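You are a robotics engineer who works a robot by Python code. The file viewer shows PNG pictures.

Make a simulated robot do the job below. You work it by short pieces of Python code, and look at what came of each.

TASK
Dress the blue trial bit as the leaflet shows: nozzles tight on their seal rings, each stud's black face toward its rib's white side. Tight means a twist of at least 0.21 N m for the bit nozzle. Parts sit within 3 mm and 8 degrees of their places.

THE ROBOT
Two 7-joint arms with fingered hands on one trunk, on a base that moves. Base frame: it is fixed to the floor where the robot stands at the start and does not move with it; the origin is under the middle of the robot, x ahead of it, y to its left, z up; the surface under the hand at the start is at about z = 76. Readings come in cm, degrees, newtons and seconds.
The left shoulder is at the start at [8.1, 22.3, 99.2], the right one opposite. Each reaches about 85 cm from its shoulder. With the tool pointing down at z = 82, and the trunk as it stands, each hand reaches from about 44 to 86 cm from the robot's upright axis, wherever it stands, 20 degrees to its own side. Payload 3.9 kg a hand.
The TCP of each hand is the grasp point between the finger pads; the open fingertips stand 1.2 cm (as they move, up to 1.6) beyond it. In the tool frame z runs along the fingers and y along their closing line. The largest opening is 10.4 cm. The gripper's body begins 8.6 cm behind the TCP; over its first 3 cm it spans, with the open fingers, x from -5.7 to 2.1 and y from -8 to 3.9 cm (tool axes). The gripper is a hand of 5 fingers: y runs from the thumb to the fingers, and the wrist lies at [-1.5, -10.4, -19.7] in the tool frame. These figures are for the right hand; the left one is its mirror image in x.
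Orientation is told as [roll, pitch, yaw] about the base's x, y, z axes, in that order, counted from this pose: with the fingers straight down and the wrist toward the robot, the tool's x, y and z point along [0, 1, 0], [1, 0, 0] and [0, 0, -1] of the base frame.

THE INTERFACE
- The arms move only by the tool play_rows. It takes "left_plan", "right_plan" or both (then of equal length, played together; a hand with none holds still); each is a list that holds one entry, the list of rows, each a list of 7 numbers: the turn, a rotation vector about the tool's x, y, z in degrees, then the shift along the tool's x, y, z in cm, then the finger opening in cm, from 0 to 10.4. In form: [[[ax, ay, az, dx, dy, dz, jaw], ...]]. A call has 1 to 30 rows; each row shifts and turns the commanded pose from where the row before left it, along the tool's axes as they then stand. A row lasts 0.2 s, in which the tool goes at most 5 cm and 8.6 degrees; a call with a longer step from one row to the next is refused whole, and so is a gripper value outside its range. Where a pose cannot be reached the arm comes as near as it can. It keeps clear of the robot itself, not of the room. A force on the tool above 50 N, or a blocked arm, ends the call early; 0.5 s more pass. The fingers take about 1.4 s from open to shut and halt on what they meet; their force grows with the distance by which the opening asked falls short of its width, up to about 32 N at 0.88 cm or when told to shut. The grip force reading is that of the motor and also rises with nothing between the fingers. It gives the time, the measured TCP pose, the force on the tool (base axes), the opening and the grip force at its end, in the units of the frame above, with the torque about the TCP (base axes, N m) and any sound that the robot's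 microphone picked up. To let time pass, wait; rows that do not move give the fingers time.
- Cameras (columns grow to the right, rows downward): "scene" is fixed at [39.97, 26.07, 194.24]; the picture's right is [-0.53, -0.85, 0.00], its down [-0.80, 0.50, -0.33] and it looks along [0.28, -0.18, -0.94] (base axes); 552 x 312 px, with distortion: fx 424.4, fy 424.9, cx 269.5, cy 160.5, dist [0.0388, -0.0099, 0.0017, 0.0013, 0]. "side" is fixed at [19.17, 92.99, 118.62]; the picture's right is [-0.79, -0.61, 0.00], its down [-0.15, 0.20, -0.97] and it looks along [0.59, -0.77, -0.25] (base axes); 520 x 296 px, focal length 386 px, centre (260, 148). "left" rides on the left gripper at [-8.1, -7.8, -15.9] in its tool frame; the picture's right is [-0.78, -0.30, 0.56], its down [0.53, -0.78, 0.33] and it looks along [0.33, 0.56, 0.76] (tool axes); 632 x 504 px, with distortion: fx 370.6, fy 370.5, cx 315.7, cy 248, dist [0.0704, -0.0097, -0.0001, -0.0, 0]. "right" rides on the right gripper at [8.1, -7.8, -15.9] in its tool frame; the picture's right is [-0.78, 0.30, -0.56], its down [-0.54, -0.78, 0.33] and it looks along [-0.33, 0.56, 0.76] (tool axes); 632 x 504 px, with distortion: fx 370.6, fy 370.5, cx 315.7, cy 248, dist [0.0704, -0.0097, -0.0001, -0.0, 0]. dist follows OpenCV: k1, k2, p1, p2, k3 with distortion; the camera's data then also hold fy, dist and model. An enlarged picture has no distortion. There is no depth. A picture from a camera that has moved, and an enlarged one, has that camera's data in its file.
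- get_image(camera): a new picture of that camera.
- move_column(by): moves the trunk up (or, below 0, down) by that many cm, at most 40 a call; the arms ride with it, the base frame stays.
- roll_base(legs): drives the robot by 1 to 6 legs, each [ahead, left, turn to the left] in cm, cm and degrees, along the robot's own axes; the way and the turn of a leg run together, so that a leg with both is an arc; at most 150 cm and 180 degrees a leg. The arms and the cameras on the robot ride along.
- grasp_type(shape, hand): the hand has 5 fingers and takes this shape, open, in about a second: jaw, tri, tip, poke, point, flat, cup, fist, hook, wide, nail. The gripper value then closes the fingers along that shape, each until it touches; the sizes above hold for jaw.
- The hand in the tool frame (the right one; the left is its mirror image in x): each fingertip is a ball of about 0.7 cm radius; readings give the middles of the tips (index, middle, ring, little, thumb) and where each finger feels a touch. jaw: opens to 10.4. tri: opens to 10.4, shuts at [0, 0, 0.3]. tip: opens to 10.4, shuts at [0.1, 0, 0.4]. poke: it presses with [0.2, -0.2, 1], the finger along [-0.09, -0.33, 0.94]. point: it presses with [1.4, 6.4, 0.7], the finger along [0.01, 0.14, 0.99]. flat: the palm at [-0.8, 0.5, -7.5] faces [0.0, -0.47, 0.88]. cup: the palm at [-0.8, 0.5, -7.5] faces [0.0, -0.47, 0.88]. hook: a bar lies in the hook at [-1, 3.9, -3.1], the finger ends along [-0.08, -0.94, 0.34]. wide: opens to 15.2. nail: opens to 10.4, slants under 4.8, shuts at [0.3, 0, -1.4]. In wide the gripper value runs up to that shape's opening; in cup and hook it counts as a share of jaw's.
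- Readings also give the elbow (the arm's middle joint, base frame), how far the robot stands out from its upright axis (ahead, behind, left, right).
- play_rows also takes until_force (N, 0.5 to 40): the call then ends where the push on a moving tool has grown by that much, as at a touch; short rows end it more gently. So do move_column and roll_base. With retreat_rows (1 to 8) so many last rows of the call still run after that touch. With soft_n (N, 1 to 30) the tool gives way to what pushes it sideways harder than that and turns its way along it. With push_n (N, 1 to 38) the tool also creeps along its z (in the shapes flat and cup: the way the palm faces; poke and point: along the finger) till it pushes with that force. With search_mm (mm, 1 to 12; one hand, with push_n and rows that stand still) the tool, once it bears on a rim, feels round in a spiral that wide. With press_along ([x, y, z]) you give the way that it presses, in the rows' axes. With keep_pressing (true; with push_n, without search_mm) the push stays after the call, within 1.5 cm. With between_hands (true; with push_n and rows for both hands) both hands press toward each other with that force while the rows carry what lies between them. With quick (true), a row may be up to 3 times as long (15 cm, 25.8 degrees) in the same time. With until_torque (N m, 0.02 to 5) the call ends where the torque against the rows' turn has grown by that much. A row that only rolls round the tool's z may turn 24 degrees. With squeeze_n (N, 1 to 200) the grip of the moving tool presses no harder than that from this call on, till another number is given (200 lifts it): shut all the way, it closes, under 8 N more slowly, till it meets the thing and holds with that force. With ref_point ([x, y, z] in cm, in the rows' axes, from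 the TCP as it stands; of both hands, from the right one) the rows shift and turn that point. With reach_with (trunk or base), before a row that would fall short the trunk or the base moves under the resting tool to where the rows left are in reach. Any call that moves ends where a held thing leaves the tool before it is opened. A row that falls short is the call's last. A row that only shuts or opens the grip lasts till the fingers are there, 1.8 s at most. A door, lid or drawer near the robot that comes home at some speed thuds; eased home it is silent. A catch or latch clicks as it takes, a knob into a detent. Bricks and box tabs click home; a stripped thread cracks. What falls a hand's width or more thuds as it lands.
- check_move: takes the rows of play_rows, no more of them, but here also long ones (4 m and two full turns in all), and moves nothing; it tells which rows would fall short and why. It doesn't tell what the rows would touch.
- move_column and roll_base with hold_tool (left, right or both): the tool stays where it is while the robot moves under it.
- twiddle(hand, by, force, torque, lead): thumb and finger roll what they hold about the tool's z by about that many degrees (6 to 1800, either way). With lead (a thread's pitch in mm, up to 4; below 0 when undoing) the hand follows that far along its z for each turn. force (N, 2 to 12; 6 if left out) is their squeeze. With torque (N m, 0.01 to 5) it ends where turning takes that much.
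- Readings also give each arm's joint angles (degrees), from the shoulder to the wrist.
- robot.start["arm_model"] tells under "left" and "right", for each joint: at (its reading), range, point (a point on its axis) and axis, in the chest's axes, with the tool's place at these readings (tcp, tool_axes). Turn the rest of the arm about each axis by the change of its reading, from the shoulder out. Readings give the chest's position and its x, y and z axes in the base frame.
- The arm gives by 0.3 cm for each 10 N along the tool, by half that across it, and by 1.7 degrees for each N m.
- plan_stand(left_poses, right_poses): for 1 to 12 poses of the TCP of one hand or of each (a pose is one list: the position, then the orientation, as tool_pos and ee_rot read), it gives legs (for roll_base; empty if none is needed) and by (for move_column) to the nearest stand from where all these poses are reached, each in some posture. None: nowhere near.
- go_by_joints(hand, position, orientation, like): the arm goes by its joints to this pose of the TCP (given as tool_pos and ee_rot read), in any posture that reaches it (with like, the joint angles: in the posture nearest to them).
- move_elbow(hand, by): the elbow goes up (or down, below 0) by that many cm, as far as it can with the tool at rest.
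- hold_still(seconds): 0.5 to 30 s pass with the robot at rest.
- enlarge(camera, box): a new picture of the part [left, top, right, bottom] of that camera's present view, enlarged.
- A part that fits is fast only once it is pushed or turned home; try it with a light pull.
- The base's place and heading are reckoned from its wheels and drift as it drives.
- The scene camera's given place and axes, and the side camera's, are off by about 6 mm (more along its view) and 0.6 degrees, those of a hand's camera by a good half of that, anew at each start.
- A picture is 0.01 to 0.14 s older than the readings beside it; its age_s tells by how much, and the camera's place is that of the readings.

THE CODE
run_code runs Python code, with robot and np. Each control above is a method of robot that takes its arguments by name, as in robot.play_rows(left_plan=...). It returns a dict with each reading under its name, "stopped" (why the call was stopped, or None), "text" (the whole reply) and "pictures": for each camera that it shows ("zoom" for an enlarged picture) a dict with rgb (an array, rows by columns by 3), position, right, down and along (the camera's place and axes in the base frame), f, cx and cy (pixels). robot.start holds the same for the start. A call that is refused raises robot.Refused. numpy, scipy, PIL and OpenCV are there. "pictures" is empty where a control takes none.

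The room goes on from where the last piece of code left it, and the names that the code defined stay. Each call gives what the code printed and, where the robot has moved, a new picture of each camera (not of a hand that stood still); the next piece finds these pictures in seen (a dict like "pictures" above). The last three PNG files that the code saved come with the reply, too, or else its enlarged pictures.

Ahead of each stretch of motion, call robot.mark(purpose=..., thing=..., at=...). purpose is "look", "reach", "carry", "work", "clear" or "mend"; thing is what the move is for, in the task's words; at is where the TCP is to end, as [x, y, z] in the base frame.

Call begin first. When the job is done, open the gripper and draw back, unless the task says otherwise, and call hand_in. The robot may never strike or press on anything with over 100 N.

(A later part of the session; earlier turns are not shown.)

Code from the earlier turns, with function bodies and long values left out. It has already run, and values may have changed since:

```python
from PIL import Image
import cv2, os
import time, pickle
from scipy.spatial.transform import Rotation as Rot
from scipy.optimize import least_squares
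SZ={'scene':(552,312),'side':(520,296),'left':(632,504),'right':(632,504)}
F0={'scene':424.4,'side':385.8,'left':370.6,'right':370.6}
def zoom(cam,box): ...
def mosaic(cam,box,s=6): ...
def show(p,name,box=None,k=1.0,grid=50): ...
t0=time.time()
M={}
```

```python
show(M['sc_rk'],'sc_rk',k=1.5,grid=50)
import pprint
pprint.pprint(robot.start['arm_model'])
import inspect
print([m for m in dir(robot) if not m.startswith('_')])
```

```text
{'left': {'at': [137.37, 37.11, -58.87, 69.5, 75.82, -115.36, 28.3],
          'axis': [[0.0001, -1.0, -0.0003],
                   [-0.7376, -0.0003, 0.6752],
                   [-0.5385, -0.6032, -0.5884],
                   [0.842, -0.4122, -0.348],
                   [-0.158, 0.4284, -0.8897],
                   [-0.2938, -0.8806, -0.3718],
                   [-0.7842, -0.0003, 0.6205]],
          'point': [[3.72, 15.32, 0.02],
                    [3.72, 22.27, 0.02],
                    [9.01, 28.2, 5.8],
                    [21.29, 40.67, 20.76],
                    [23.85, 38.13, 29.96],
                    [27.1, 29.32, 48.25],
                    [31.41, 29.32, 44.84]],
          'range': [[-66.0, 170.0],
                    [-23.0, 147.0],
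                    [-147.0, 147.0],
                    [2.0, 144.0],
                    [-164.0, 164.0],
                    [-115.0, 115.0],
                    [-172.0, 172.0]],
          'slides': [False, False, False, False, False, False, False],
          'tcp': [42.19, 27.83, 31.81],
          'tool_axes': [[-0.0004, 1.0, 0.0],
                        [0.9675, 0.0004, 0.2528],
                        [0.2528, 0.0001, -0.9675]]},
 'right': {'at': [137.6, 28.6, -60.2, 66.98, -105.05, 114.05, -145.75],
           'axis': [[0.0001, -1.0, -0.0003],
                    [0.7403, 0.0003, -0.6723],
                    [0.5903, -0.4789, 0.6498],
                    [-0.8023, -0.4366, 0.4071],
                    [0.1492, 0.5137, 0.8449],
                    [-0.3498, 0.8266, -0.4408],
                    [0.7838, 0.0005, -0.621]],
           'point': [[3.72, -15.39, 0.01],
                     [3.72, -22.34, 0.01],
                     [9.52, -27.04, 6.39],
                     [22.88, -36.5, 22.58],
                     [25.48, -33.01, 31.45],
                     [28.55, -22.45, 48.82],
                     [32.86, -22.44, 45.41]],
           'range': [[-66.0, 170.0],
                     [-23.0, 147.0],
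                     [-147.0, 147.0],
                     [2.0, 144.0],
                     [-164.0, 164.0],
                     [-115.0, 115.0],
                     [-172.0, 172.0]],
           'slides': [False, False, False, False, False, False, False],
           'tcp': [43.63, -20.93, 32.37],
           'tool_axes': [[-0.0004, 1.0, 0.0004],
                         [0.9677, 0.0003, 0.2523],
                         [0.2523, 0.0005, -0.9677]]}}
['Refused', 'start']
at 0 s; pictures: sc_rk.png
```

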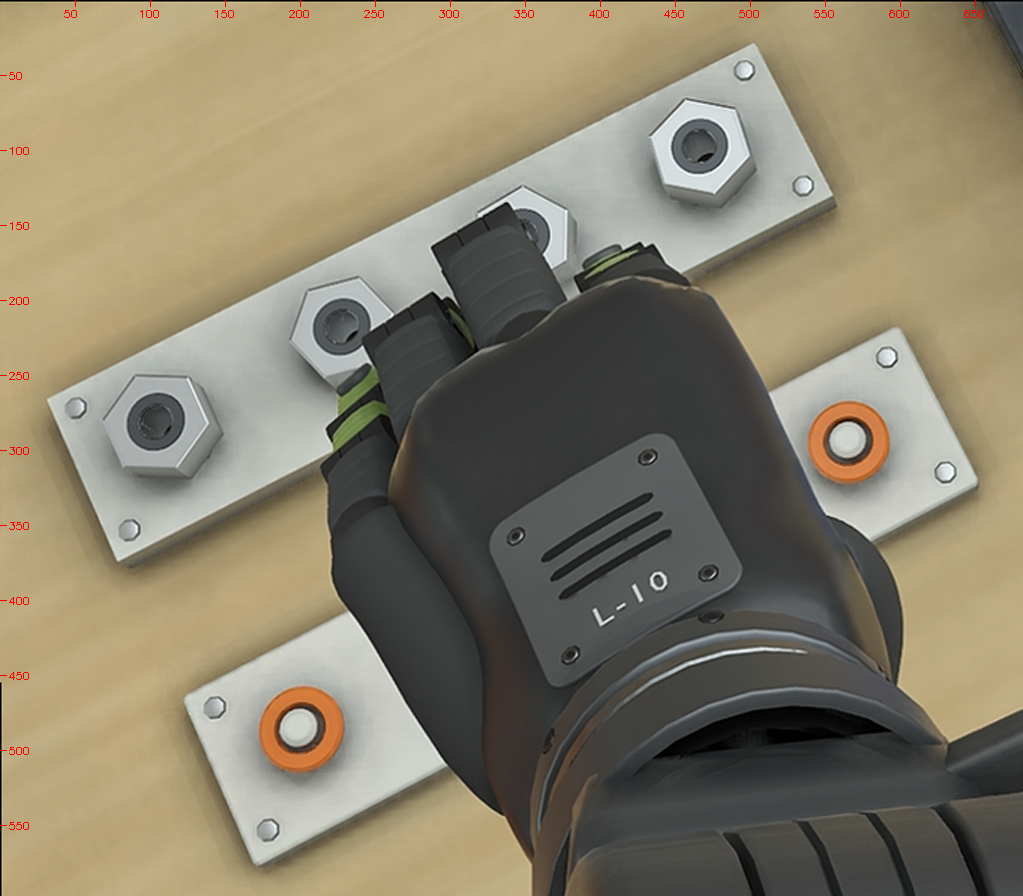

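```python
OBS={}
def add(img,d,k=1.0):
    for n,(u,v) in d.items(): OBS.setdefault(n,{})[img]=np.array([u/k,v/k],float)
add('sc_bit',dict(hF=(258,123),hR=(487,187.5),hN=(422,407),hL=(187,339),
  FR1=(360,185),FR2=(377.5,128),FR3=(398,68),NR1=(415.5,273),NR2=(478.5,290),NR3=(548,317),NL1=(318,317.5),NL2=(299,377.5),NL3=(276,455),FL1=(263,229),FL2=(201.5,211.5),FL3=(132,198),
  wFL=(68.5,305),wNL=(247,636),wNR=(589,456),
  cFRw=(373,31.5),cFRb=(441,50.5),cNRw=(595,300),cNRb=(575,367),cNLw=(305,510),cNLb=(227,491),cFLw=(83.5,229),cFLb=(105.5,161)))
add('r_bit',dict(hF=(490,361),hR=(586,826.5),FL3=(134,117),FL2=(160.5,232.5),FL1=(182.5,363),FR1=(421,538.5),FR2=(588,549),FR3=(767,583),NR1=(241.5,696),NR2=(266.5,838.5),NR3=(295,1025),
  wFR=(807,932),wNR=(302,1489.5),cFRw=(832,540),cFRb=(863,673),cNRw=(423,1123),cNRb=(196,1144),cFLb=(228,89)))
add('l_bit',dict(hF=(487,335),hL=(328,789),FR3=(862,108),FR2=(814,231.5),FR1=(770.5,361),FL1=(507,514),FL2=(348.5,515.5),FL3=(187,538),NL1=(669.5,666),NL2=(624,803.5),NL3=(571,991),
  wFL=(147,909),wNL=(554,1474),cFRw=(778,75),cFLw=(87,627),cFLb=(135,498),cNLw=(654,1109),cNLb=(442,1085)))
add('sd_bit',dict(hL=(268,130),hN=(499,126.5),NL1=(376,86.5),NL2=(388,101),NL3=(405,136),FL1=(289,71.5),FL2=(229,73),NR1=(433,69),NR2=(491,68),FR1=(348,56),FR2=(337,43.5),
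  wFL=(73.5,437),wNL=(410.5,547),wNR=(618,421),cNLw=(451,164),cNLb=(374,166),cFLw=(129,114),cFLb=(120.5,98)))
# stud tray screws and corners
add('r_st',dict(tFL=(407,51),tFR=(970.5,424),tNR=(753.5,901),tNL=(75.5,521),kFR=(996,417),kNR=(766,938),kNL=(28,533),kFL=(399,19)))
add('sc_st',dict(tFL=(65,406),tFR=(725,74.5),tNR=(1052,543),tNL=(377.5,897),kFR=(732,44),kNR=(1089,555),kNL=(368,935),kFL=(27,399)),2)
add('sd_st',dict(tNL=(507,428),tNR=(807,249),kNL=(519,445),kNR=(839,253)),2)
# racks: n = nozzle rack, g = ring rack
add('l_rk',dict(nFR=(730.5,53),nNR=(803,178.5),nFL=(55,420),nNL=(96,542),gFR=(916,380),gNR=(998.5,523.5),gFL=(171,731.5),gNL=(217,868.5),
   z0=(666.5,132),z1=(466,239),z2=(282,337.5),z3=(106,432),o0=(861,478),o1=(639,580),o2=(434,675),o3=(242,763)))
add('sc_rk',dict(nFR=(744.5,70),nNR=(803.5,186),nFL=(76,408),nNL=(129,530),gFR=(887,357),gNR=(945.5,472),gFL=(214.5,707),gNL=(268,829.5),
   z0=(699.5,146),z2=(341.5,325),z3=(156,420),o0=(848.5,441),o3=(301,728)),1.5)
add('sd_rk',dict(nNR=(820.5,131),nFL=(69,396),nNL=(188.5,457),gNR=(1119,262),gFL=(374,573),gNL=(507.5,643),
   z0=(707.5,71),z1=(555.5,143.5),z2=(388.5,222),z3=(201,313),o0=(1005.5,227),o1=(858,313),o2=(694.5,409),o3=(511.5,515)),1.5)
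CAL={c:np.zeros(6) for c in SZ}   # correction in camera axes: rotvec (rad), shift (cm)
def campose(p,cal=None):
    R=np.array([p['right'],p['down'],p['along']]).T
    U,_,Vt=np.linalg.svd(R); R=U@Vt
    c=CAL[p['cam']] if cal is None else cal[p['cam']]
    return R@Rot.from_rotvec(c[:3]).as_matrix(), np.array(p['position'])+R@c[3:]
def proj(p,X,cal=None):
    R,t=campose(p,cal); Y=(np.atleast_2d(X)-t)@R
    uv=np.stack([p['f']*Y[:,0]/Y[:,2]+p['cx'],p['f']*Y[:,1]/Y[:,2]+p['cy']],1)
    return uv[0] if np.ndim(X)==1 else uv
def ray(p,uv,cal=None):
    R,t=campose(p,cal); d=R@np.array([(uv[0]-p['cx'])/p['f'],(uv[1]-p['cy'])/p['f'],1]); return t,d/np.linalg.norm(d)
def onz(p,uv,z):
    t,d=ray(p,uv); return t+d*(z-t[2])/d[2]
def tri(lst):
    A=np.zeros((3,3)); b=np.zeros(3)
    for p,uv in lst:
        t,d=ray(p,uv); P=np.eye(3)-np.outer(d,d); A+=P; b+=P@t
    return np.linalg.solve(A,b)
names=[n for n in OBS if len(OBS[n])>=2]
X0=np.array([tri([(M[i],uv) for i,uv in OBS[n].items()]) for n in names])
cams=list(SZ)
SIG={'scene':(np.radians(0.5),0.6),'side':(np.radians(0.5),0.6),'left':(np.radians(0.3),0.3),'right':(np.radians(0.3),0.3)}
groups=[['hF','hR','hN','hL'],[a+b for a in('FR','NR','NL','FL') for b in '12'],['wFL','wNL','wNR'],['tFL','tFR','tNR','tNL'],['kFL','kFR','kNR','kNL'],['nFR','nNR','nFL','nNL'],['gFR','gNR','gFL','gNL'],['z0','z1','z2','z3'],['o0','o1','o2','o3']]
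def res(x):
    cal={c:x[6*i:6*i+6] for i,c in enumerate(cams)}; X=x[24:].reshape(-1,3); r=[]
    for j,n in enumerate(names):
        for i,uv in OBS[n].items(): r+=list((proj(M[i],X[j],cal)-uv)/0.8)
    for c in cams: r+=list(cal[c][:3]/SIG[c][0])+list(cal[c][3:]/SIG[c][1])
    for g in groups:
        z=np.array([X[names.index(n),2] for n in g if n in names]); r+=list((z-z.mean())/0.01)
    return np.array(r)
s=least_squares(res,np.r_[np.zeros(24),X0.ravel()],loss='soft_l1',x_scale='jac')
for i,c in enumerate(cams): CAL[c]=s.x[6*i:6*i+6]; print(c,np.degrees(CAL[c][:3]),CAL[c][3:])
PT={n:s.x[24:].reshape(-1,3)[j] for j,n in enumerate(names)}
for n in names: print(n,PT[n],[ (i,np.round(proj(M[i],PT[n])-uv,1).tolist()) for i,uv in OBS[n].items()])
```

```text
scene [ 0.1   -0.1   -0.704] [0.219 0.005 0.046]
side [-0.16   0.151  0.003] [ 0.259 -0.152 -0.177]
left [0.304 0.511 0.154] [-0.033  0.112 -0.057]
right [ 0.402 -0.03   0.237] [ 0.029 -0.141  0.184]
hF [77.231  2.387 93.642] [('sc_bit', [-0.2, 0.8]), ('r_bit', [0.1, -0.0]), ('l_bit', [-0.0, -0.2])]
hR [69.609 -4.401 93.642] [('sc_bit', [-0.0, 0.7]), ('r_bit', [0.2, -0.1])]
hN [62.823  3.236 93.641] [('sc_bit', [-0.1, 0.0]), ('sd_bit', [0.1, -0.4])]
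hL [70.435 10.012 93.643] [('sc_bit', [-0.3, -0.3]), ('l_bit', [0.1, 0.1]), ('sd_bit', [-0.0, 0.2])]
FR1 [72.1    0.493 95.04 ] [('sc_bit', [0.1, -0.3]), ('r_bit', [-0.2, 0.6]), ('l_bit', [-0.2, -0.1]), ('sd_bit', [-0.6, -0.5])]
FR2 [73.898 -1.536 95.04 ] [('sc_bit', [0.5, 0.1]), ('r_bit', [-0.2, 0.6]), ('l_bit', [-0.3, -0.2]), ('sd_bit', [-0.7, -0.4])]
FR3 [76.106 -4.005 94.255] [('sc_bit', [0.1, -0.2]), ('r_bit', [0.2, -0.6]), ('l_bit', [0.3, 0.5])]
NR1 [67.558  0.604 95.04 ] [('sc_bit', [0.5, -0.5]), ('r_bit', [-0.2, -0.0]), ('sd_bit', [-0.2, 0.3])]
NR2 [65.545 -1.196 95.04 ] [('sc_bit', [0.3, 0.3]), ('r_bit', [0.1, -0.2]), ('sd_bit', [-0.0, 0.3])]
NR3 [63.268 -3.24  94.198] [('sc_bit', [0.0, 0.1]), ('r_bit', [0.0, -0.0])]
NL1 [67.973  5.126 95.039] [('sc_bit', [0.3, 0.3]), ('l_bit', [0.1, 0.0]), ('sd_bit', [-0.8, -0.3])]
NL2 [66.171  7.157 95.039] [('sc_bit', [0.4, 0.1]), ('l_bit', [-0.2, -0.1]), ('sd_bit', [0.3, -0.1])]
NL3 [63.99   9.587 94.322] [('sc_bit', [0.5, 1.0]), ('l_bit', [-0.1, -0.3]), ('sd_bit', [-0.2, 0.1])]
FL1 [72.503  5.018 95.04 ] [('sc_bit', [0.3, 0.1]), ('r_bit', [0.1, -0.2]), ('l_bit', [0.0, 0.2]), ('sd_bit', [-0.1, 0.1])]
FL2 [74.531  6.817 95.039] [('sc_bit', [-0.2, -0.1]), ('r_bit', [-0.1, 0.5]), ('l_bit', [-0.6, -0.2]), ('sd_bit', [0.7, -0.4])]
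FL3 [76.809  8.886 94.35 ] [('sc_bit', [-0.2, 0.2]), ('r_bit', [0.4, -0.6]), ('l_bit', [0.5, 0.5])]
wFL [79.762 11.512 77.582] [('sc_bit', [0.1, 0.6]), ('l_bit', [-0.3, -0.5]), ('sd_bit', [0.4, 0.1])]
wNL [61.337 12.582 77.582] [('sc_bit', [-0.1, -0.1]), ('l_bit', [0.2, 0.3]), ('sd_bit', [-0.5, -0.7])]
wNR [60.299 -5.872 77.585] [('sc_bit', [0.1, -0.1]), ('r_bit', [0.0, 0.1]), ('sd_bit', [-0.3, 0.8])]
cFRw [78.496 -4.194 93.436] [('sc_bit', [-1.7, -0.4]), ('r_bit', [0.1, -0.3]), ('l_bit', [0.6, 0.3])]
cFRb [76.131 -6.291 93.417] [('sc_bit', [-0.0, 0.2]), ('r_bit', [0.1, -0.0])]
cNRw [63.103 -5.581 93.519] [('sc_bit', [-0.2, -1.6]), ('r_bit', [-0.2, 0.2])]
cNRb [60.976 -3.19  93.382] [('sc_bit', [0.3, 1.5]), ('r_bit', [0.2, -0.2])]
cNLw [61.693  9.734 93.528] [('sc_bit', [-2.4, -0.6]), ('l_bit', [0.1, 0.1]), ('sd_bit', [0.5, 0.0])]
cNLb [64.036 11.943 93.531] [('sc_bit', [-0.4, -1.8]), ('l_bit', [-0.0, 0.2]), ('sd_bit', [1.0, 0.0])]
cFLw [76.963 11.209 93.608] [('sc_bit', [-0.0, -0.7]), ('l_bit', [-0.1, 0.2]), ('sd_bit', [0.3, -0.0])]
cFLb [79.171  8.816 93.5  ] [('sc_bit', [0.6, 0.2]), ('r_bit', [-0.4, 0.2]), ('l_bit', [-0.4, -1.4]), ('sd_bit', [-0.0, 1.0])]
tFL [ 74.156 -17.714  77.782] [('r_st', [0.0, -0.2]), ('sc_st', [0.3, 0.1])]
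tFR [ 73.04  -37.329  77.783] [('r_st', [0.2, -0.2]), ('sc_st', [0.1, 0.5])]
tNR [ 58.442 -36.479  77.783] [('r_st', [0.1, 0.1]), ('sc_st', [-0.4, -0.1]), ('sd_st', [0.1, 0.1])]
tNL [ 59.566 -16.875  77.783] [('r_st', [-0.1, 0.2]), ('sc_st', [-0.2, -0.3]), ('sd_st', [-0.1, 0.0])]
kFR [ 73.704 -38.083  77.651] [('r_st', [0.1, -0.1]), ('sc_st', [-0.0, 0.2])]
kNR [ 57.778 -37.227  77.65 ] [('r_st', [-0.7, 0.1]), ('sc_st', [0.5, -1.7]), ('sd_st', [-0.2, -0.7])]
kNL [ 58.91  -16.126  77.653] [('r_st', [0.3, -0.0]), ('sc_st', [-0.8, 0.3]), ('sd_st', [0.5, 0.7])]
kFL [ 74.901 -17.093  77.651] [('r_st', [-0.4, 0.0]), ('sc_st', [0.3, -1.0])]
nFR [74.202 21.379 77.778] [('l_rk', [0.0, -0.3]), ('sc_rk', [-0.1, 0.5])]
nNR [70.001 21.621 77.778] [('l_rk', [-0.1, -0.1]), ('sc_rk', [-0.2, 0.0]), ('sd_rk', [0.4, 0.0])]
nFL [75.516 44.012 77.778] [('l_rk', [0.0, 0.1]), ('sc_rk', [-0.3, -0.3]), ('sd_rk', [0.2, 0.1])]
nNL [71.328 44.239 77.779] [('l_rk', [0.0, 0.3]), ('sc_rk', [0.2, -0.4]), ('sd_rk', [-0.2, 0.0])]
gFR [64.096 22.053 77.192] [('l_rk', [0.1, -0.1]), ('sc_rk', [-0.2, 0.3])]
gNR [60.095 22.284 77.193] [('l_rk', [0.1, -0.2]), ('sc_rk', [-0.2, 0.2]), ('sd_rk', [0.0, 0.2])]
gFL [65.398 44.479 77.192] [('l_rk', [-0.1, -0.1]), ('sc_rk', [0.0, -0.0]), ('sd_rk', [0.1, 0.1])]
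gNL [61.393 44.71  77.191] [('l_rk', [-0.1, 0.2]), ('sc_rk', [0.0, -0.2]), ('sd_rk', [0.0, -0.2])]
z0 [72.248 23.796 79.726] [('l_rk', [-0.1, 0.0]), ('sc_rk', [0.1, 0.0]), ('sd_rk', [0.1, -0.2])]
z1 [72.601 29.814 79.727] [('l_rk', [0.2, 0.1]), ('sd_rk', [-0.4, -0.0])]
z2 [72.969 35.748 79.728] [('l_rk', [-0.0, -0.5]), ('sc_rk', [0.2, 0.8]), ('sd_rk', [-0.1, 0.3])]
z3 [73.304 41.824 79.726] [('l_rk', [0.3, -0.1]), ('sc_rk', [-0.1, 0.6]), ('sd_rk', [-0.3, -0.3])]
o0 [62.246 24.361 78.356] [('l_rk', [0.2, 0.1]), ('sc_rk', [-0.3, -0.0]), ('sd_rk', [-0.2, -0.1])]
o1 [62.597 30.364 78.356] [('l_rk', [0.1, 0.1]), ('sd_rk', [-0.2, -0.0])]
o2 [62.93  36.356 78.354] [('l_rk', [-0.2, 0.0]), ('sd_rk', [0.2, -0.3])]
o3 [63.281 42.368 78.357] [('l_rk', [-0.1, 0.1]), ('sc_rk', [0.2, -0.4]), ('sd_rk', [0.0, 0.3])]
at 0 s; pictures: none, as the robot has not moved
```

```python
from scipy.ndimage import map_coordinates, gaussian_filter
def basis(n):
    n=np.array(n,float); n/=np.linalg.norm(n)
    a=np.cross([0,1,0],n) if abs(n[1])<0.9 else np.cross([0,0,1],n); a/=np.linalg.norm(a); return a,np.cross(n,a),n
def circ(c,r,n=(0,0,1),N=72):
    a,b,n=basis(n); t=np.linspace(0,2*np.pi,N,endpoint=False)
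    return np.array(c)+r*(np.outer(np.cos(t),a)+np.outer(np.sin(t),b))
def ortho(p,c,half,n=(0,0,1),res=400,ax=None):
    # rectified view of the plane through c: up = +x, right = -y
    a,b,n=basis(n)
    if ax is not None: a=np.array(ax,float); b=np.cross(n,a)
    g=(np.arange(res)+0.5)/res*2*half-half
    P=np.array(c)+(-g[:,None,None])*a+(-g[None,:,None])*b
    uv=proj(p,P.reshape(-1,3)).reshape(res,res,2).astype(np.float32)-0.5
    return cv2.remap(p['rgb'],uv[...,0],uv[...,1],cv2.INTER_CUBIC)
def gridon(im,half,step=0.5):
    im=im.copy(); res=im.shape[0]
    for t in np.arange(-np.floor(half/step)*step,half+1e-6,step):
        X=int(round((t+half)/(2*half)*res-0.5))
        col=(255,0,0) if abs(t)<1e-6 else (0,255,0)
        ov=im.copy(); cv2.line(ov,(X,0),(X,res),col,1); cv2.line(ov,(0,X),(res,X),col,1); im=cv2.addWeighted(ov,0.45,im,0.55,0)
    return im
def sheet(ims,name,cols=3):
    h=max(i.shape[0] for i in ims); w=max(i.shape[1] for i in ims)
    rows=(len(ims)+cols-1)//cols; S=np.zeros((rows*h,cols*w,3),np.uint8)
    for k,i in enumerate(ims): S[k//cols*h:k//cols*h+i.shape[0],k%cols*w:k%cols*w+i.shape[1]]=i
    Image.fromarray(S).save(name+'.png')
ims=[gridon(ortho(M['r_bit'],PT['hR'],2),2),gridon(ortho(M['r_bit'],PT['NR1'],2),2),gridon(ortho(M['l_rk'],PT['o0'],2),2),
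     gridon(ortho(M['l_rk'],PT['z0'],2),2),gridon(ortho(M['l_bit'],PT['hL'],2),2),gridon(ortho(M['sc_rk'],PT['o0'],2),2)]
sheet(ims,'a')
# side views: vertical plane facing the side camera
def sideview(p,c,half,res=400):
    R,t=campose(p); n=t-np.array(c); n[2]=0; n/=np.linalg.norm(n)
    return ortho(p,c,half,n=n,res=res,ax=(0,0,1))
g00=onz(M['sd_st'],(462/2,386/2),77.65); print(g00)
g01=onz(M['sd_st'],(376/2,187/2),77.65); print(g01)
g02=onz(M['sd_st'],(623/2,296/2),77.65); print(g02)
ims=[gridon(sideview(M['sd_rk'],PT['o3'],2.5,500),2.5),gridon(sideview(M['sd_rk'],PT['z3']-[0,0,1],2.5,500),2.5),gridon(sideview(M['sd_st'],g01+[0,0,1.5],2.5,500),2.5),gridon(sideview(M['sd_st'],g02+[0,0,1.5],2.5,500),2.5)]
sheet(ims,'b',2)
```

```text
[ 61.872 -19.603  77.65 ]
[ 70.898 -35.065  77.65 ]
[ 61.232 -29.503  77.65 ]
at 0 s; pictures: a.png, b.png
```

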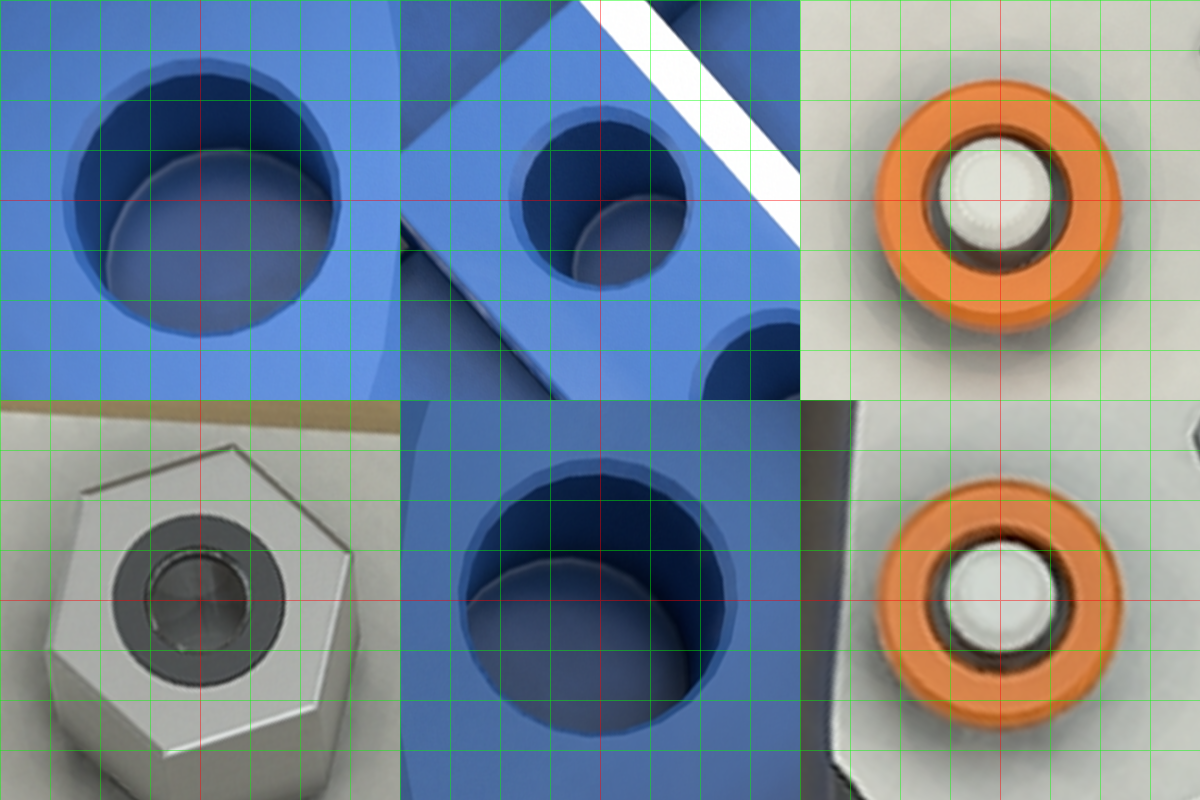

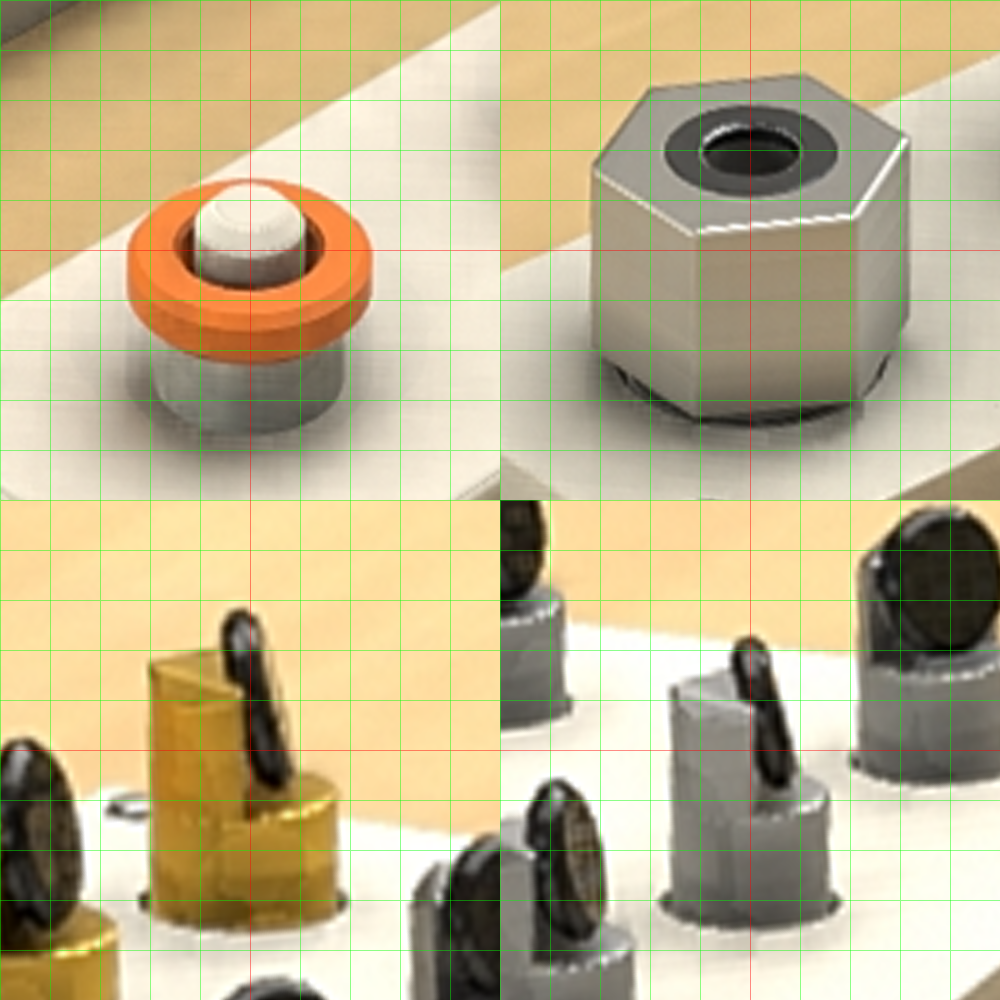

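```python
AM=robot.start['arm_model']
R0=np.array([[0,1,0],[1,0,0],[0,0,-1]],float).T   # columns: tool x,y,z at rpy 0
def Rtool(rpy): return Rot.from_euler('xyz',rpy,degrees=True).as_matrix()@R0
def rpy_of(R): return Rot.from_matrix(R@R0.T).as_euler('xyz',degrees=True)
def fk(h,q,full=False):
    m=AM[h]; R=np.eye(3); t=np.zeros(3); ax=[]; pt=[]
    for i in range(7):
        a=np.array(m['axis'][i]); a=a/np.linalg.norm(a); p=np.array(m['point'][i])
        ax.append(R@a); pt.append(R@p+t)
        Ri=Rot.from_rotvec(a*np.radians(q[i]-m['at'][i])).as_matrix()
        t=R@(p-Ri@p)+t; R=R@Ri
    P=R@np.array(m['tcp'])+t; Rt=R@np.array(m['tool_axes']).T
    return (P,Rt,np.array(ax),np.array(pt)) if full else (P,Rt)
def chest(s): return np.array(s['chest position']),np.array(s['chest axes']).T
def ik(h,P,R,q0,ch,iters=80,marg=3):
    c,Rc=ch; Pc=Rc.T@(np.array(P)-c); Rcc=Rc.T@R
    lo,hi=np.array(AM[h]['range']).T; lo=lo+marg; hi=hi-marg; q=np.clip(np.array(q0,float),lo,hi)
    for it in range(iters):
        p,r,ax,pt=fk(h,q,True)
        e=np.r_[Pc-p,20*Rot.from_matrix(Rcc@r.T).as_rotvec()]
        if np.linalg.norm(e)<0.02: break
        J=np.vstack([np.cross(ax,p-pt).T,20*ax.T]); free=np.ones(7,bool)
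        for _ in range(3):
            Jf=J*free; dq=Jf.T@np.linalg.solve(Jf@Jf.T+1.0*np.eye(6),e)
            bad=((q<=lo+1e-6)&(dq<0))|((q>=hi-1e-6)&(dq>0))
            if not bad.any(): break
            free&=~bad
        dq=np.degrees(dq); dq*=min(1,15/np.abs(dq).max()); q=np.clip(q+dq,lo,hi)
    return q,np.linalg.norm(e)
S=robot.start
def yawrange(h,P,ch,tilt=np.eye(3)):
    q0,e=ik(h,P,Rtool([0,0,0]),S[h+'_joint angles'],ch,200); out=[]
    for sg in(-1,1):
        q=q0.copy(); last=None
        for y in range(0,200,10):
            q,e=ik(h,P,tilt@Rtool([0,0,sg*y]),q,ch)
            if e>0.1: break
            last=sg*y
        out.append(last)
    return out,np.round(q0)
c,Rc=chest(S)
for dz in(0,12,24):
    ch=(c+[0,0,dz],Rc); print('dz',dz)
    for h,n,P in[('left','o0',PT['o0']),('left','o3',PT['o3']),('left','z3',PT['z3']),('left','hF',PT['hF']),('left','hR',PT['hR']),('left','hN',PT['hN']),('right','g',[72,-20,79.5]),('right','g',[61,-34,79.5]),('right','FR',PT['FR2']+[0,0,2]),('right','FL',PT['FL2']+[0,0,2]),('right','NL',PT['NL2']+[0,0,2]),('right','NR',PT['NR2']+[0,0,2])]:
        print(h,n,*yawrange(h,P,ch))
```

```text
dz 0
left o0 [-130, 140] [ 89.  50. -71.  99.  54. -73.  49.]
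left o3 [-80, 130] [ 86.  64. -66.  84.  69. -61.  20.]
left z3 [-30, 80] [ 94.  44. -65.  51.  70. -62.   5.]
left hF [-10, 0] [117. -14. -71.   7.  62. -69.  22.]
left hR [-70, 30] [113.  -2. -75.  50.  59. -83.  51.]
left hN [-110, 80] [111.  17. -73.  83.  60. -93.  61.]
right g [-80, 20] [  95.   32.  -72.   71. -125.   70. -141.]
right g [-150, 10] [  87.   62.  -67.   98. -118.   68. -144.]
right FR [-20, 20] [ 117.   -2.  -72.   36. -119.   80. -144.]
right FL [None, None] [ 121.  -20.  -80.    5. -110.   72. -151.]
right NL [-30, 40] [ 117.   -4.  -74.   54. -120.   89. -125.]
right NR [-60, 40] [ 115.   11.  -73.   70. -119.   91. -125.]
dz 12
left o0 [-120, 140] [ 78.  48. -76.  94.  43. -60.  53.]
left o3 [-70, 130] [ 76.  61. -72.  78.  65. -45.  22.]
left z3 [-20, 70] [ 84.  41. -68.  44.  72. -48.   2.]
left hF [-30, 20] [102.  -2. -76.  33.  55. -66.  38.]
left hR [-70, 40] [101.   1. -80.  58.  51. -77.  58.]
left hN [-120, 100] [ 99.  20. -78.  89.  50. -85.  67.]
right g [-80, 20] [  84.   30.  -76.   67. -132.   57. -138.]
right g [-150, 20] [  76.   60.  -72.   94. -128.   53. -139.]
right FR [-40, 20] [ 104.    4.  -76.   50. -125.   74. -134.]
right FL [0, 20] [ 107.  -16.  -76.   21. -124.   68. -140.]
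right NL [-40, 40] [ 105.    0.  -80.   64. -127.   83. -117.]
right NR [-80, 40] [ 103.   14.  -77.   79. -127.   85. -118.]
dz 24
left o0 [-90, 110] [ 68.  42. -79.  81.  33. -47.  57.]
left o3 [-50, 100] [ 68.  53. -77.  64.  64. -30.  21.]
left z3 [None, None] [ 79.  22. -62.   7.  87. -34. -29.]
left hF [-30, 10] [ 92.  -5. -78.  25.  51. -54.  38.]
left hR [-70, 40] [ 90.  -0. -83.  54.  43. -67.  62.]
left hN [-120, 90] [ 87.  20. -83.  86.  39. -75.  70.]
right g [-60, 10] [  76.   23.  -79.   51. -135.   42. -138.]
right g [-120, 20] [  67.   53.  -77.   81. -137.   39. -134.]
right FR [-40, 30] [  93.    4.  -80.   49. -132.   64. -130.]
right FL [0, 20] [  96.  -17.  -80.   20. -130.   58. -136.]
right NL [-40, 40] [  93.    0.  -84.   64. -136.   74. -112.]
right NR [-80, 40] [  91.   15.  -82.   78. -137.   75. -114.]
at 0 s; pictures: none, as the robot has not moved
```

```python
def ik2(h,P,R,q0,ch,iters=60,marg=4,ns=0.3):
    c,Rc=ch; Pc=Rc.T@(np.array(P)-c); Rcc=Rc.T@R
    lo,hi=np.array(AM[h]['range']).T; mid=(lo+hi)/2; hw=(hi-lo)/2; lo=lo+marg; hi=hi-marg; q=np.clip(np.array(q0,float),lo,hi)
    for it in range(iters):
        p,r,ax,pt=fk(h,q,True)
        e=np.r_[Pc-p,20*Rot.from_matrix(Rcc@r.T).as_rotvec()]
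        if np.linalg.norm(e)<0.03 and it>3: break
        J=np.vstack([np.cross(ax,p-pt).T,20*ax.T]); free=np.ones(7,bool)
        g=-((q-mid)/hw)**7*ns*(it<3)
        for _ in range(3):
            Jf=J*free; Ji=Jf.T@np.linalg.inv(Jf@Jf.T+1.0*np.eye(6)); dq=Ji@e+(np.eye(7)-Ji@Jf)@(g*free)
            bad=((q<=lo+1e-6)&(dq<0))|((q>=hi-1e-6)&(dq>0))
            if not bad.any(): break
            free&=~bad
        dq=np.degrees(dq); dq*=min(1,15/np.abs(dq).max()); q=np.clip(q+dq,lo,hi)
    return q,np.linalg.norm(e)
def yawrange(h,P,ch,qs):
    q0,e=ik2(h,P,Rtool([0,0,0]),qs,ch,200); out=[]
    for sg in(-1,1):
        q=q0.copy(); last=None
        for y in range(0,240,10):
            q,e=ik2(h,P,Rtool([0,0,sg*y]),q,ch,25)
            if e>0.1: break
            last=sg*y
        out.append(last)
    return out
qA=S['right_joint angles']; qB=[137.6,28.6,-60.2,67,75,-114,34.3]
pts=[('gL',[72,-20,79.5]),('gR',[61,-34,79.5]),('FR',PT['FR2']+[0,0,2]),('FL',PT['FL2']+[0,0,2]),('NL',PT['NL2']+[0,0,2]),('NR',PT['NR2']+[0,0,2])]
t0=time.time()
for dx,dy,dz in[(12,0,10),(20,0,10),(20,0,22),(26,0,22),(20,10,22)]:
    ch=(c+[dx,dy,dz],Rc); print(dx,dy,dz)
    for nm,qs in(('A',qA),('B',qB)):
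        print('  ',nm,[(n,yawrange('right',P,ch,qs)) for n,P in pts])
print(time.time()-t0)
# table edge
print(onz(M['sc_st'],(1142/2,950/2),76), onz(M['l_rk'],(1000,917),76))
```

```text
12 0 10
   A [('gL', [-170, 30]), ('gR', [-230, 20]), ('FR', [-90, 40]), ('FL', [-50, 50]), ('NL', [-70, 60]), ('NR', [-120, 50])]
   B [('gL', [-140, 160]), ('gR', [-120, 200]), ('FR', [-90, 120]), ('FL', [-50, 110]), ('NL', [-70, 150]), ('NR', [-120, 170])]
20 0 10
   A [('gL', [-230, 40]), ('gR', [-230, 90]), ('FR', [-120, 50]), ('FL', [-70, 60]), ('NL', [-90, 70]), ('NR', [-230, 60])]
   B [('gL', [-100, 210]), ('gR', [-100, 220]), ('FR', [-120, 170]), ('FL', [-70, 150]), ('NL', [-90, 200]), ('NR', [-110, 230])]
20 0 22
   A [('gL', [-230, 50]), ('gR', [0, 30]), ('FR', [-230, 60]), ('FL', [-80, 60]), ('NL', [-230, 70]), ('NR', [-230, 70])]
   B [('gL', [-110, 200]), ('gR', [-110, 210]), ('FR', [-120, 210]), ('FL', [-80, 160]), ('NL', [-80, 230]), ('NR', [-100, 230])]
26 0 22
   A [('gL', [None, None]), ('gR', [0, 110]), ('FR', [-230, 60]), ('FL', [-100, 70]), ('NL', [-230, 80]), ('NR', [-230, 80])]
   B [('gL', [-90, 230]), ('gR', [-100, 230]), ('FR', [-100, 230]), ('FL', [-90, 210]), ('NL', [-60, 230]), ('NR', [-70, 230])]
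20 10 22
   A [('gL', [-230, 30]), ('gR', [0, 10]), ('FR', [-230, 50]), ('FL', [-230, 50]), ('NL', [-230, 60]), ('NR', [-230, 60])]
   B [('gL', [-130, 190]), ('gR', [-130, 180]), ('FR', [-120, 210]), ('FL', [-120, 210]), ('NL', [-100, 230]), ('NR', [-90, 230])]
7.1326587200164795
[ 49.036 -32.691  76.   ] [52.482 27.139 76.   ]
at 0 s; pictures: none, as the robot has not moved
```

```python
a=zoom('scene',[250,130,552,312]); b=zoom('side',[260,140,520,296])
poses=[[73.9,-1.5,97,0,0,-138.4],[74.5,6.8,97,0,0,-48.4],[66.2,7.2,97,0,0,41.6],[65.5,-1.2,97,0,0,131.6],[72,-20,79.5,0,0,0],[61,-34,79.5,0,0,0]]
r=robot.plan_stand(right_poses=poses); print(r['text'])
for p in poses:
    r=robot.plan_stand(right_poses=[p]); print(p,r['text'])
```

```text
legs: [[30.0, 7.5, 0.0]]
by: 0.0
[73.9, -1.5, 97, 0, 0, -138.4] legs: [[30.0, 15.0, 0.0]]
by: 0.0
[74.5, 6.8, 97, 0, 0, -48.4] legs: [[22.5, 7.5, 0.0]]
by: 0.0
[66.2, 7.2, 97, 0, 0, 41.6] legs: [[7.5, 7.5, 0.0]]
by: 0.0
[65.5, -1.2, 97, 0, 0, 131.6] legs: [[22.5, 0.0, 0.0]]
by: 0.0
[72, -20, 79.5, 0, 0, 0] legs: []
by: -10.0
[61, -34, 79.5, 0, 0, 0] legs: []
by: 0.0
at 0 s; pictures: scene, side, 075_zoom.png, 076_zoom.png
```

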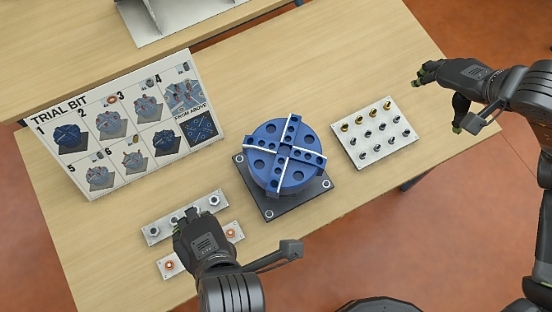

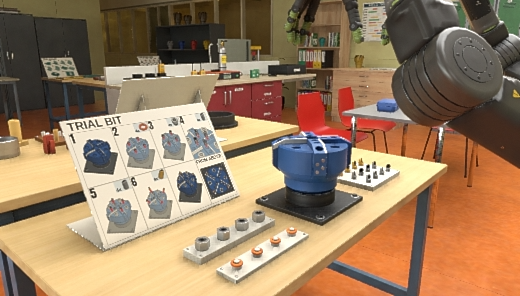

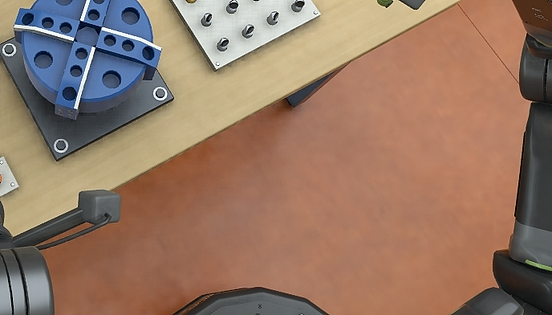

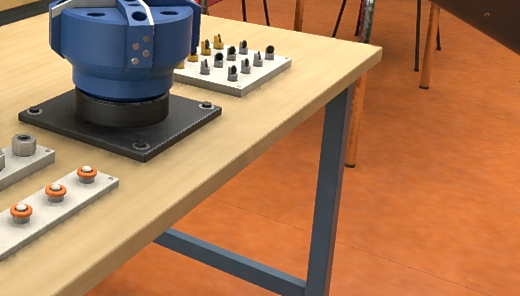

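```python
def rows_between(P0,R0_,P1,R1,jaw):
    return list(np.degrees(Rot.from_matrix(R0_.T@R1).as_rotvec()))+list(R0_.T@(np.array(P1)-P0))+[jaw]
def pose(h,s=None):
    s=s or S; return np.array(s[h+'_tool_pos'],float),Rtool(s[h+'_ee_rot'])
def chk(h,seq,sh=(0,0,0),jaw=3,pr=True):
    P,R=pose(h); rows=[]
    for p,r in seq:
        p=np.array(p,float)-sh; r=Rtool([0,0,r]) if np.isscalar(r) else r
        rows.append([float(x) for x in rows_between(P,R,p,r,jaw)]); P,R=p,r
    o=robot.check_move(**{h+'_plan':[rows]})
    if pr: print(o['text'])
    return o
for sh in[(20,5,18),(25,8,20),(22,0,12)]:
    print('=====',sh)
    T=[62,-25,79.5]; U=[66,-18,100]
    chk('right',[(U,0),(T,0),(U,0),([74.5,6.8,97],-48),(U,0),([66,7,97],42)],sh)
    chk('right',[(U,0),(T,0),(U,-60),([74,-1.5,97],-138)],sh)
    chk('right',[(U,-80),(T,-165),(U,-100),([65.5,-1.2,97],-48)],sh)
    chk('right',[(U,0),(T,0),(U,60),([65.5,-1.2,97],132)],sh)
    chk('left',[([62,30,100],0),([62.2,24.4,78.4],0),([66,20,100],0),([77,2.4,95],0),([69.6,-4.4,95],0),([66,20,100],0),([63.3,42.4,78.4],0),([73.3,41.8,79],0)],sh)
```

```text
===== (20, 5, 18)
every row is in reach
right fingertips at the last pose, as now bent (base frame): [[49.8, 6.2, 78.8], [51.0, 5.0, 78.7], [52.2, 3.8, 79.1], [53.0, 2.5, 81.0], [41.5, -2.0, 78.9]]
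every row is in reach
right fingertips at the last pose, as now bent (base frame): [[50.0, -10.9, 78.8], [48.8, -9.7, 78.7], [47.6, -8.5, 79.1], [46.8, -7.2, 81.0], [58.3, -2.6, 78.9]]
every row is in reach
right fingertips at the last pose, as now bent (base frame): [[49.7, -10.2, 78.8], [48.5, -11.4, 78.7], [47.3, -12.5, 79.1], [46.0, -13.4, 81.0], [41.5, -1.9, 78.9]]
right hand would fall short: row 3, 4 (row 3: joint 7 at its end (1 is at the shoulder); short by 6.5 cm and 18.0 degrees; another posture of the arm reaches the last pose; with reach_with the robot looks for a place from which the rows are in reach)
right fingertips at the last pose, as now bent (base frame): [[41.1, -2.4, 78.8], [42.3, -1.2, 78.7], [43.5, 0.0, 79.1], [44.8, 0.8, 81.0], [49.4, -10.7, 78.9]]
every row is in reach
left fingertips at the last pose, as now bent (base frame): [[59.0, 36.1, 60.8], [59.1, 37.8, 60.7], [59.2, 39.5, 61.1], [58.9, 41.0, 63.0], [47.3, 36.7, 60.9]]
===== (25, 8, 20)
right hand would fall short: row 1, 2, 3, 6 (row 1: joint 4 at its end (1 is at the shoulder); short by 1.1 cm and 0.0 degrees; another posture of the arm reaches the last pose; with reach_with the robot looks for a place from which the rows are in reach)
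right fingertips at the last pose, as now bent (base frame): [[44.8, 3.2, 76.8], [46.0, 2.0, 76.7], [47.2, 0.8, 77.1], [48.0, -0.5, 79.0], [36.5, -5.0, 76.9]]
right hand would fall short: row 1, 2 (row 1: joint 4 at its end (1 is at the shoulder); short by 1.1 cm and 0.0 degrees; another posture of the arm reaches the last pose; with reach_with the robot looks for a place from which the rows are in reach)
right fingertips at the last pose, as now bent (base frame): [[45.0, -13.9, 76.8], [43.8, -12.7, 76.7], [42.6, -11.5, 77.1], [41.8, -10.2, 79.0], [53.3, -5.6, 76.9]]
every row is in reach
right fingertips at the last pose, as now bent (base frame): [[44.7, -13.2, 76.8], [43.5, -14.4, 76.7], [42.3, -15.5, 77.1], [41.0, -16.4, 79.0], [36.5, -4.9, 76.9]]
right hand would fall short: row 1, 2, 4 (row 1: joint 4 at its end (1 is at the shoulder); short by 1.1 cm and 0.0 degrees; another posture of the arm reaches the last pose; with reach_with the robot looks for a place from which the rows are in reach)
right fingertips at the last pose, as now bent (base frame): [[36.1, -5.4, 76.8], [37.3, -4.2, 76.7], [38.5, -3.0, 77.1], [39.8, -2.2, 79.0], [44.3, -13.7, 76.9]]
left hand would fall short: row 1, 2, 3, 7 (row 1: joint 4 at its end (1 is at the shoulder); short by 8.7 cm and 0.0 degrees; another posture of the arm reaches the last pose; with reach_with the robot looks for a place from which the rows are in reach)
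left fingertips at the last pose, as now bent (base frame): [[54.0, 33.1, 58.8], [54.1, 34.8, 58.7], [54.2, 36.5, 59.1], [53.9, 38.0, 61.0], [42.3, 33.7, 58.9]]
===== (22, 0, 12)
right hand would fall short: row 3 (row 3: joint 4 at its end (1 is at the shoulder); short by 15.5 cm and 0.0 degrees; another posture of the arm reaches the last pose; with reach_with the robot looks for a place from which the rows are in reach)
right fingertips at the last pose, as now bent (base frame): [[47.8, 11.3, 84.8], [49.0, 10.1, 84.7], [50.1, 8.8, 85.1], [51.0, 7.5, 87.0], [39.5, 3.0, 84.9]]
right hand would fall short: row 3 (row 3: joint 4 at its end (1 is at the shoulder); short by 16.8 cm and 46.0 degrees; another posture of the arm reaches the last pose; with reach_with the robot looks for a place from which the rows are in reach)
right fingertips at the last pose, as now bent (base frame): [[48.0, -5.9, 84.8], [46.8, -4.7, 84.7], [45.6, -3.4, 85.1], [44.8, -2.2, 87.0], [56.3, 2.4, 84.9]]
every row is in reach
right fingertips at the last pose, as now bent (base frame): [[47.7, -5.2, 84.8], [46.5, -6.4, 84.7], [45.3, -7.5, 85.1], [44.0, -8.4, 87.0], [39.5, 3.1, 84.9]]
right hand would fall short: row 3, 4 (row 3: joint 7 at its end (1 is at the shoulder); short by 3.0 cm and 8.0 degrees; another posture of the arm reaches the last pose; with reach_with the robot looks for a place from which the rows are in reach)
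right fingertips at the last pose, as now bent (base frame): [[39.1, 2.6, 84.8], [40.3, 3.8, 84.7], [41.5, 5.0, 85.1], [42.8, 5.8, 87.0], [47.3, -5.7, 84.9]]
left hand would fall short: row 2 (row 2: joint 4 at its end (1 is at the shoulder); short by 18.7 cm and 0.0 degrees; another posture of the arm reaches the last pose; with reach_with the robot looks for a place from which the rows are in reach)
left fingertips at the last pose, as now bent (base frame): [[57.0, 41.1, 66.8], [57.1, 42.8, 66.7], [57.2, 44.5, 67.1], [56.9, 46.0, 69.0], [45.3, 41.7, 66.9]]
at 0 s; pictures: scene, side
```

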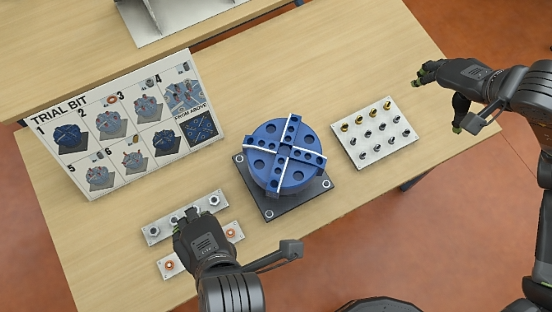

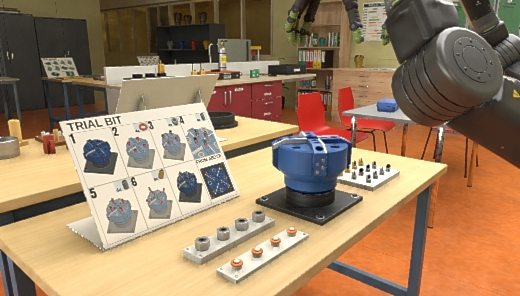

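```python
LOG=[]
def brief(s,hs=('left',)):
    out=f"t={s['clock']} stopped={s['stopped']}"
    for h in hs:
        out+=f"\n {h} P={s[h+'_tool_pos']} rpy={s[h+'_ee_rot']} F={s[h+'_force']} T={s[h+'_ft_torque']} open={s[h+'_opening']} grip={s[h+'_grip_force']}"
    extra={k:v for k,v in s.items() if not (k.startswith('left_') or k.startswith('right_') or k in('text','pictures','clock','stopped','trunk travel left (down, up)','robot x, y, heading','stands out','chest position','chest axes'))}
    print(out,extra if extra else '')
robot.mark(purpose='reach',thing='seal rings: raise the trunk to work on the bit',at=[53.7,27.9,138.1])
S=robot.move_column(by=18); print(S['text'])
```

```text
clock: 2.8
left_tool_pos: [53.78, 27.85, 138.1]
left_ee_rot: [0.0, 0.3, 0.0]
left_force: [0.3, -0.3, 1.0]
left_ft_torque: [-0.02, 0.02, 0.01]
left_opening: 10.38
left_grip_force: 0.2
left_shape: jaw
left_fingertips: [[-0.56, 5.84, 0.39], [1.09, 5.9, 0.37], [2.76, 5.94, 0.04], [4.27, 5.71, -1.92], [0.02, -5.87, 0.22]]
left_joint angles: [115.3, 27.2, -43.4, 57.5, 55.4, -115.2, 17.2]
left_elbow: [28.41, 36.1, 132.36]
right_tool_pos: [55.15, -20.93, 138.12]
right_ee_rot: [0.2, 0.0, 0.0]
right_force: [1.2, 0.4, -0.7]
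right_ft_torque: [0.02, 0.0, -0.03]
right_opening: 10.37
right_grip_force: 0.1
right_shape: jaw
right_fingertips: [[0.64, 5.8, 0.34], [-1.06, 5.88, 0.43], [-2.79, 5.91, 0.05], [-4.25, 5.77, -1.92], [0.01, -5.92, 0.17]]
right_joint angles: [127.0, 25.2, -73.5, 54.3, -100.6, 101.7, -152.2]
right_elbow: [26.38, -34.28, 137.07]
trunk travel left (down, up): [-30.5, 8.6]
robot x, y, heading: [-0.17, 0.13, 0.2]
stands out: [62.9, 36.4, 43.7, 41.9]
chest position: [-1.78, 0.08, 118.94]
chest axes: [[0.9995, 0.0, -0.0309], [0.0, 1.0, -0.0001], [0.0309, 0.0001, 0.9995]]
at 3 s; pictures: scene, right, left, side
```

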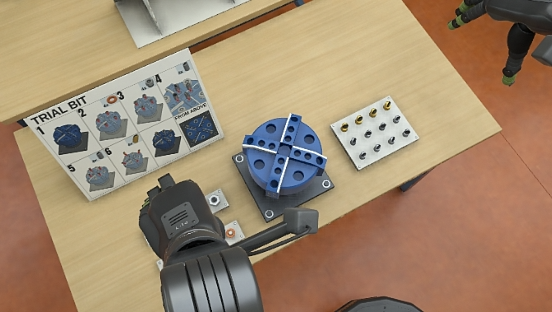

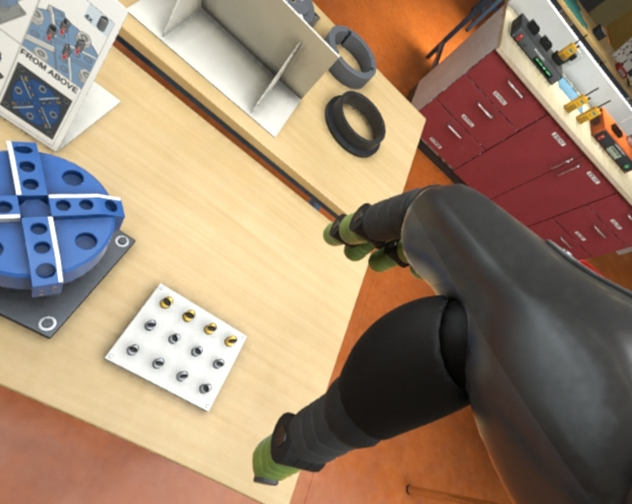

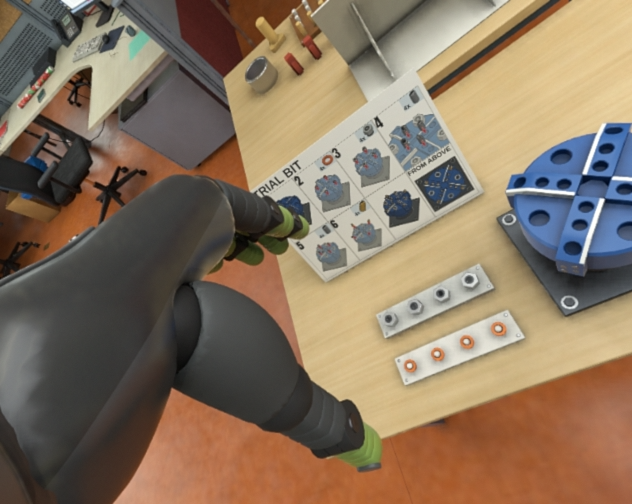

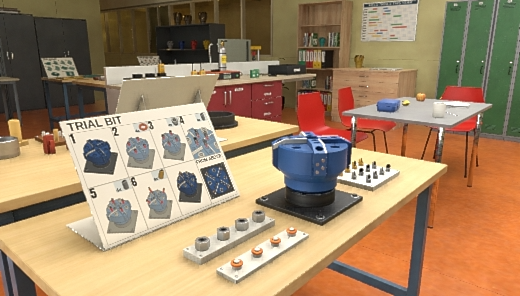

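```python
def chk(h,seq,sh=(0,0,0),jaw=3,pr=True):
    P,R=pose(h); rows=[]
    for p,r in seq:
        p=np.array(p,float)-sh; r=Rtool([0,0,r]) if np.isscalar(r) else r
        rows.append([float(x) for x in rows_between(P,R,p,r,jaw)]); P,R=p,r
    o=robot.check_move(**{h+'_plan':[rows]})
    if pr: print('  ',o['text'].split('\n')[0][:200])
    return o
RA={'FR':-48.4,'FL':41.6,'NL':131.6,'NR':-138.4}
def tiltR(rib,deg=25):
    a=np.radians(RA[rib]); return Rot.from_rotvec(np.radians(deg)*np.array([-np.sin(a),np.cos(a),0])).as_matrix()
for sh in[(24,5,0),(26,5,0),(28,6,0)]:
    print('=====',sh)
    T=[62,-25,79.5]; U=[66,-18,100]; G=[71.5,-25,79.5]
    chk('right',[(U,0),(T,0),(U,0),([74.5,6.8,97],-48),(U,0),([66,7,97],42)],sh)
    chk('right',[(U,0),(T,0),(U,-60),([74,-1.5,97],-138)],sh)
    chk('right',[(U,-80),(T,-165),(U,-100),([65.5,-1.2,97],-48)],sh)
    chk('right',[(U,0),(G,0),(U,0),([77.3,9.3,96],tiltR('FL')@Rtool([0,0,-48]))],sh)
    chk('right',[(U,0),(G,0),(U,0),([63.4,10,96],tiltR('NL')@Rtool([0,0,42]))],sh)
    chk('right',[(U,0),(G,0),(U,-60),([76.6,-4.5,96],tiltR('FR')@Rtool([0,0,-138]))],sh)
    chk('right',[(U,-80),(G+np.array([0,-10,0]),-155),(U,-100),([62.7,-3.7,96],tiltR('NR')@Rtool([0,0,-48]))],sh)
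    chk('left',[([62,30,100],0),([62.2,24.4,78.4],0),([66,20,100],0),([77,2.4,95],0),([69.6,-4.4,95],0),([62.8,3.2,95],0),([66,20,100],0),([63.3,42.4,78.4],0),([73.3,41.8,79],0)],sh)
```

```text
===== (24, 5, 0)
   every row is in reach
   every row is in reach
   every row is in reach
   right hand would fall short: row 4 (row 4: joint 2, 6 at its end (1 is at the shoulder); short by 0.9 cm and 2.0 degrees; no clear posture reaches the last pose from here; it does with the base 10.0 c
   every row is in reach
   right hand would fall short: row 4 (row 4: joint 3, 6 at its end (1 is at the shoulder); short by 2.2 cm and 10.0 degrees; no clear posture reaches the last pose from here; it does with the base 10.0 
   every row is in reach
   every row is in reach
===== (26, 5, 0)
   every row is in reach
   every row is in reach
   every row is in reach
   every row is in reach
   every row is in reach
   right hand would fall short: row 4 (row 4: joint 3, 6 at its end (1 is at the shoulder); short by 0.9 cm and 4.0 degrees; no clear posture reaches the last pose from here; it does with the base 10.0 c
   every row is in reach
   every row is in reach
===== (28, 6, 0)
   every row is in reach
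   every row is in reach
   every row is in reach
   every row is in reach
   every row is in reach
   every row is in reach
   every row is in reach
   left hand would fall short: row 1, 2 (row 1: joint 4 at its end (1 is at the shoulder); short by 3.0 cm and 0.0 degrees; another posture of the arm reaches the last pose; with reach_with the robot loo
at 3 s; pictures: scene, side
```

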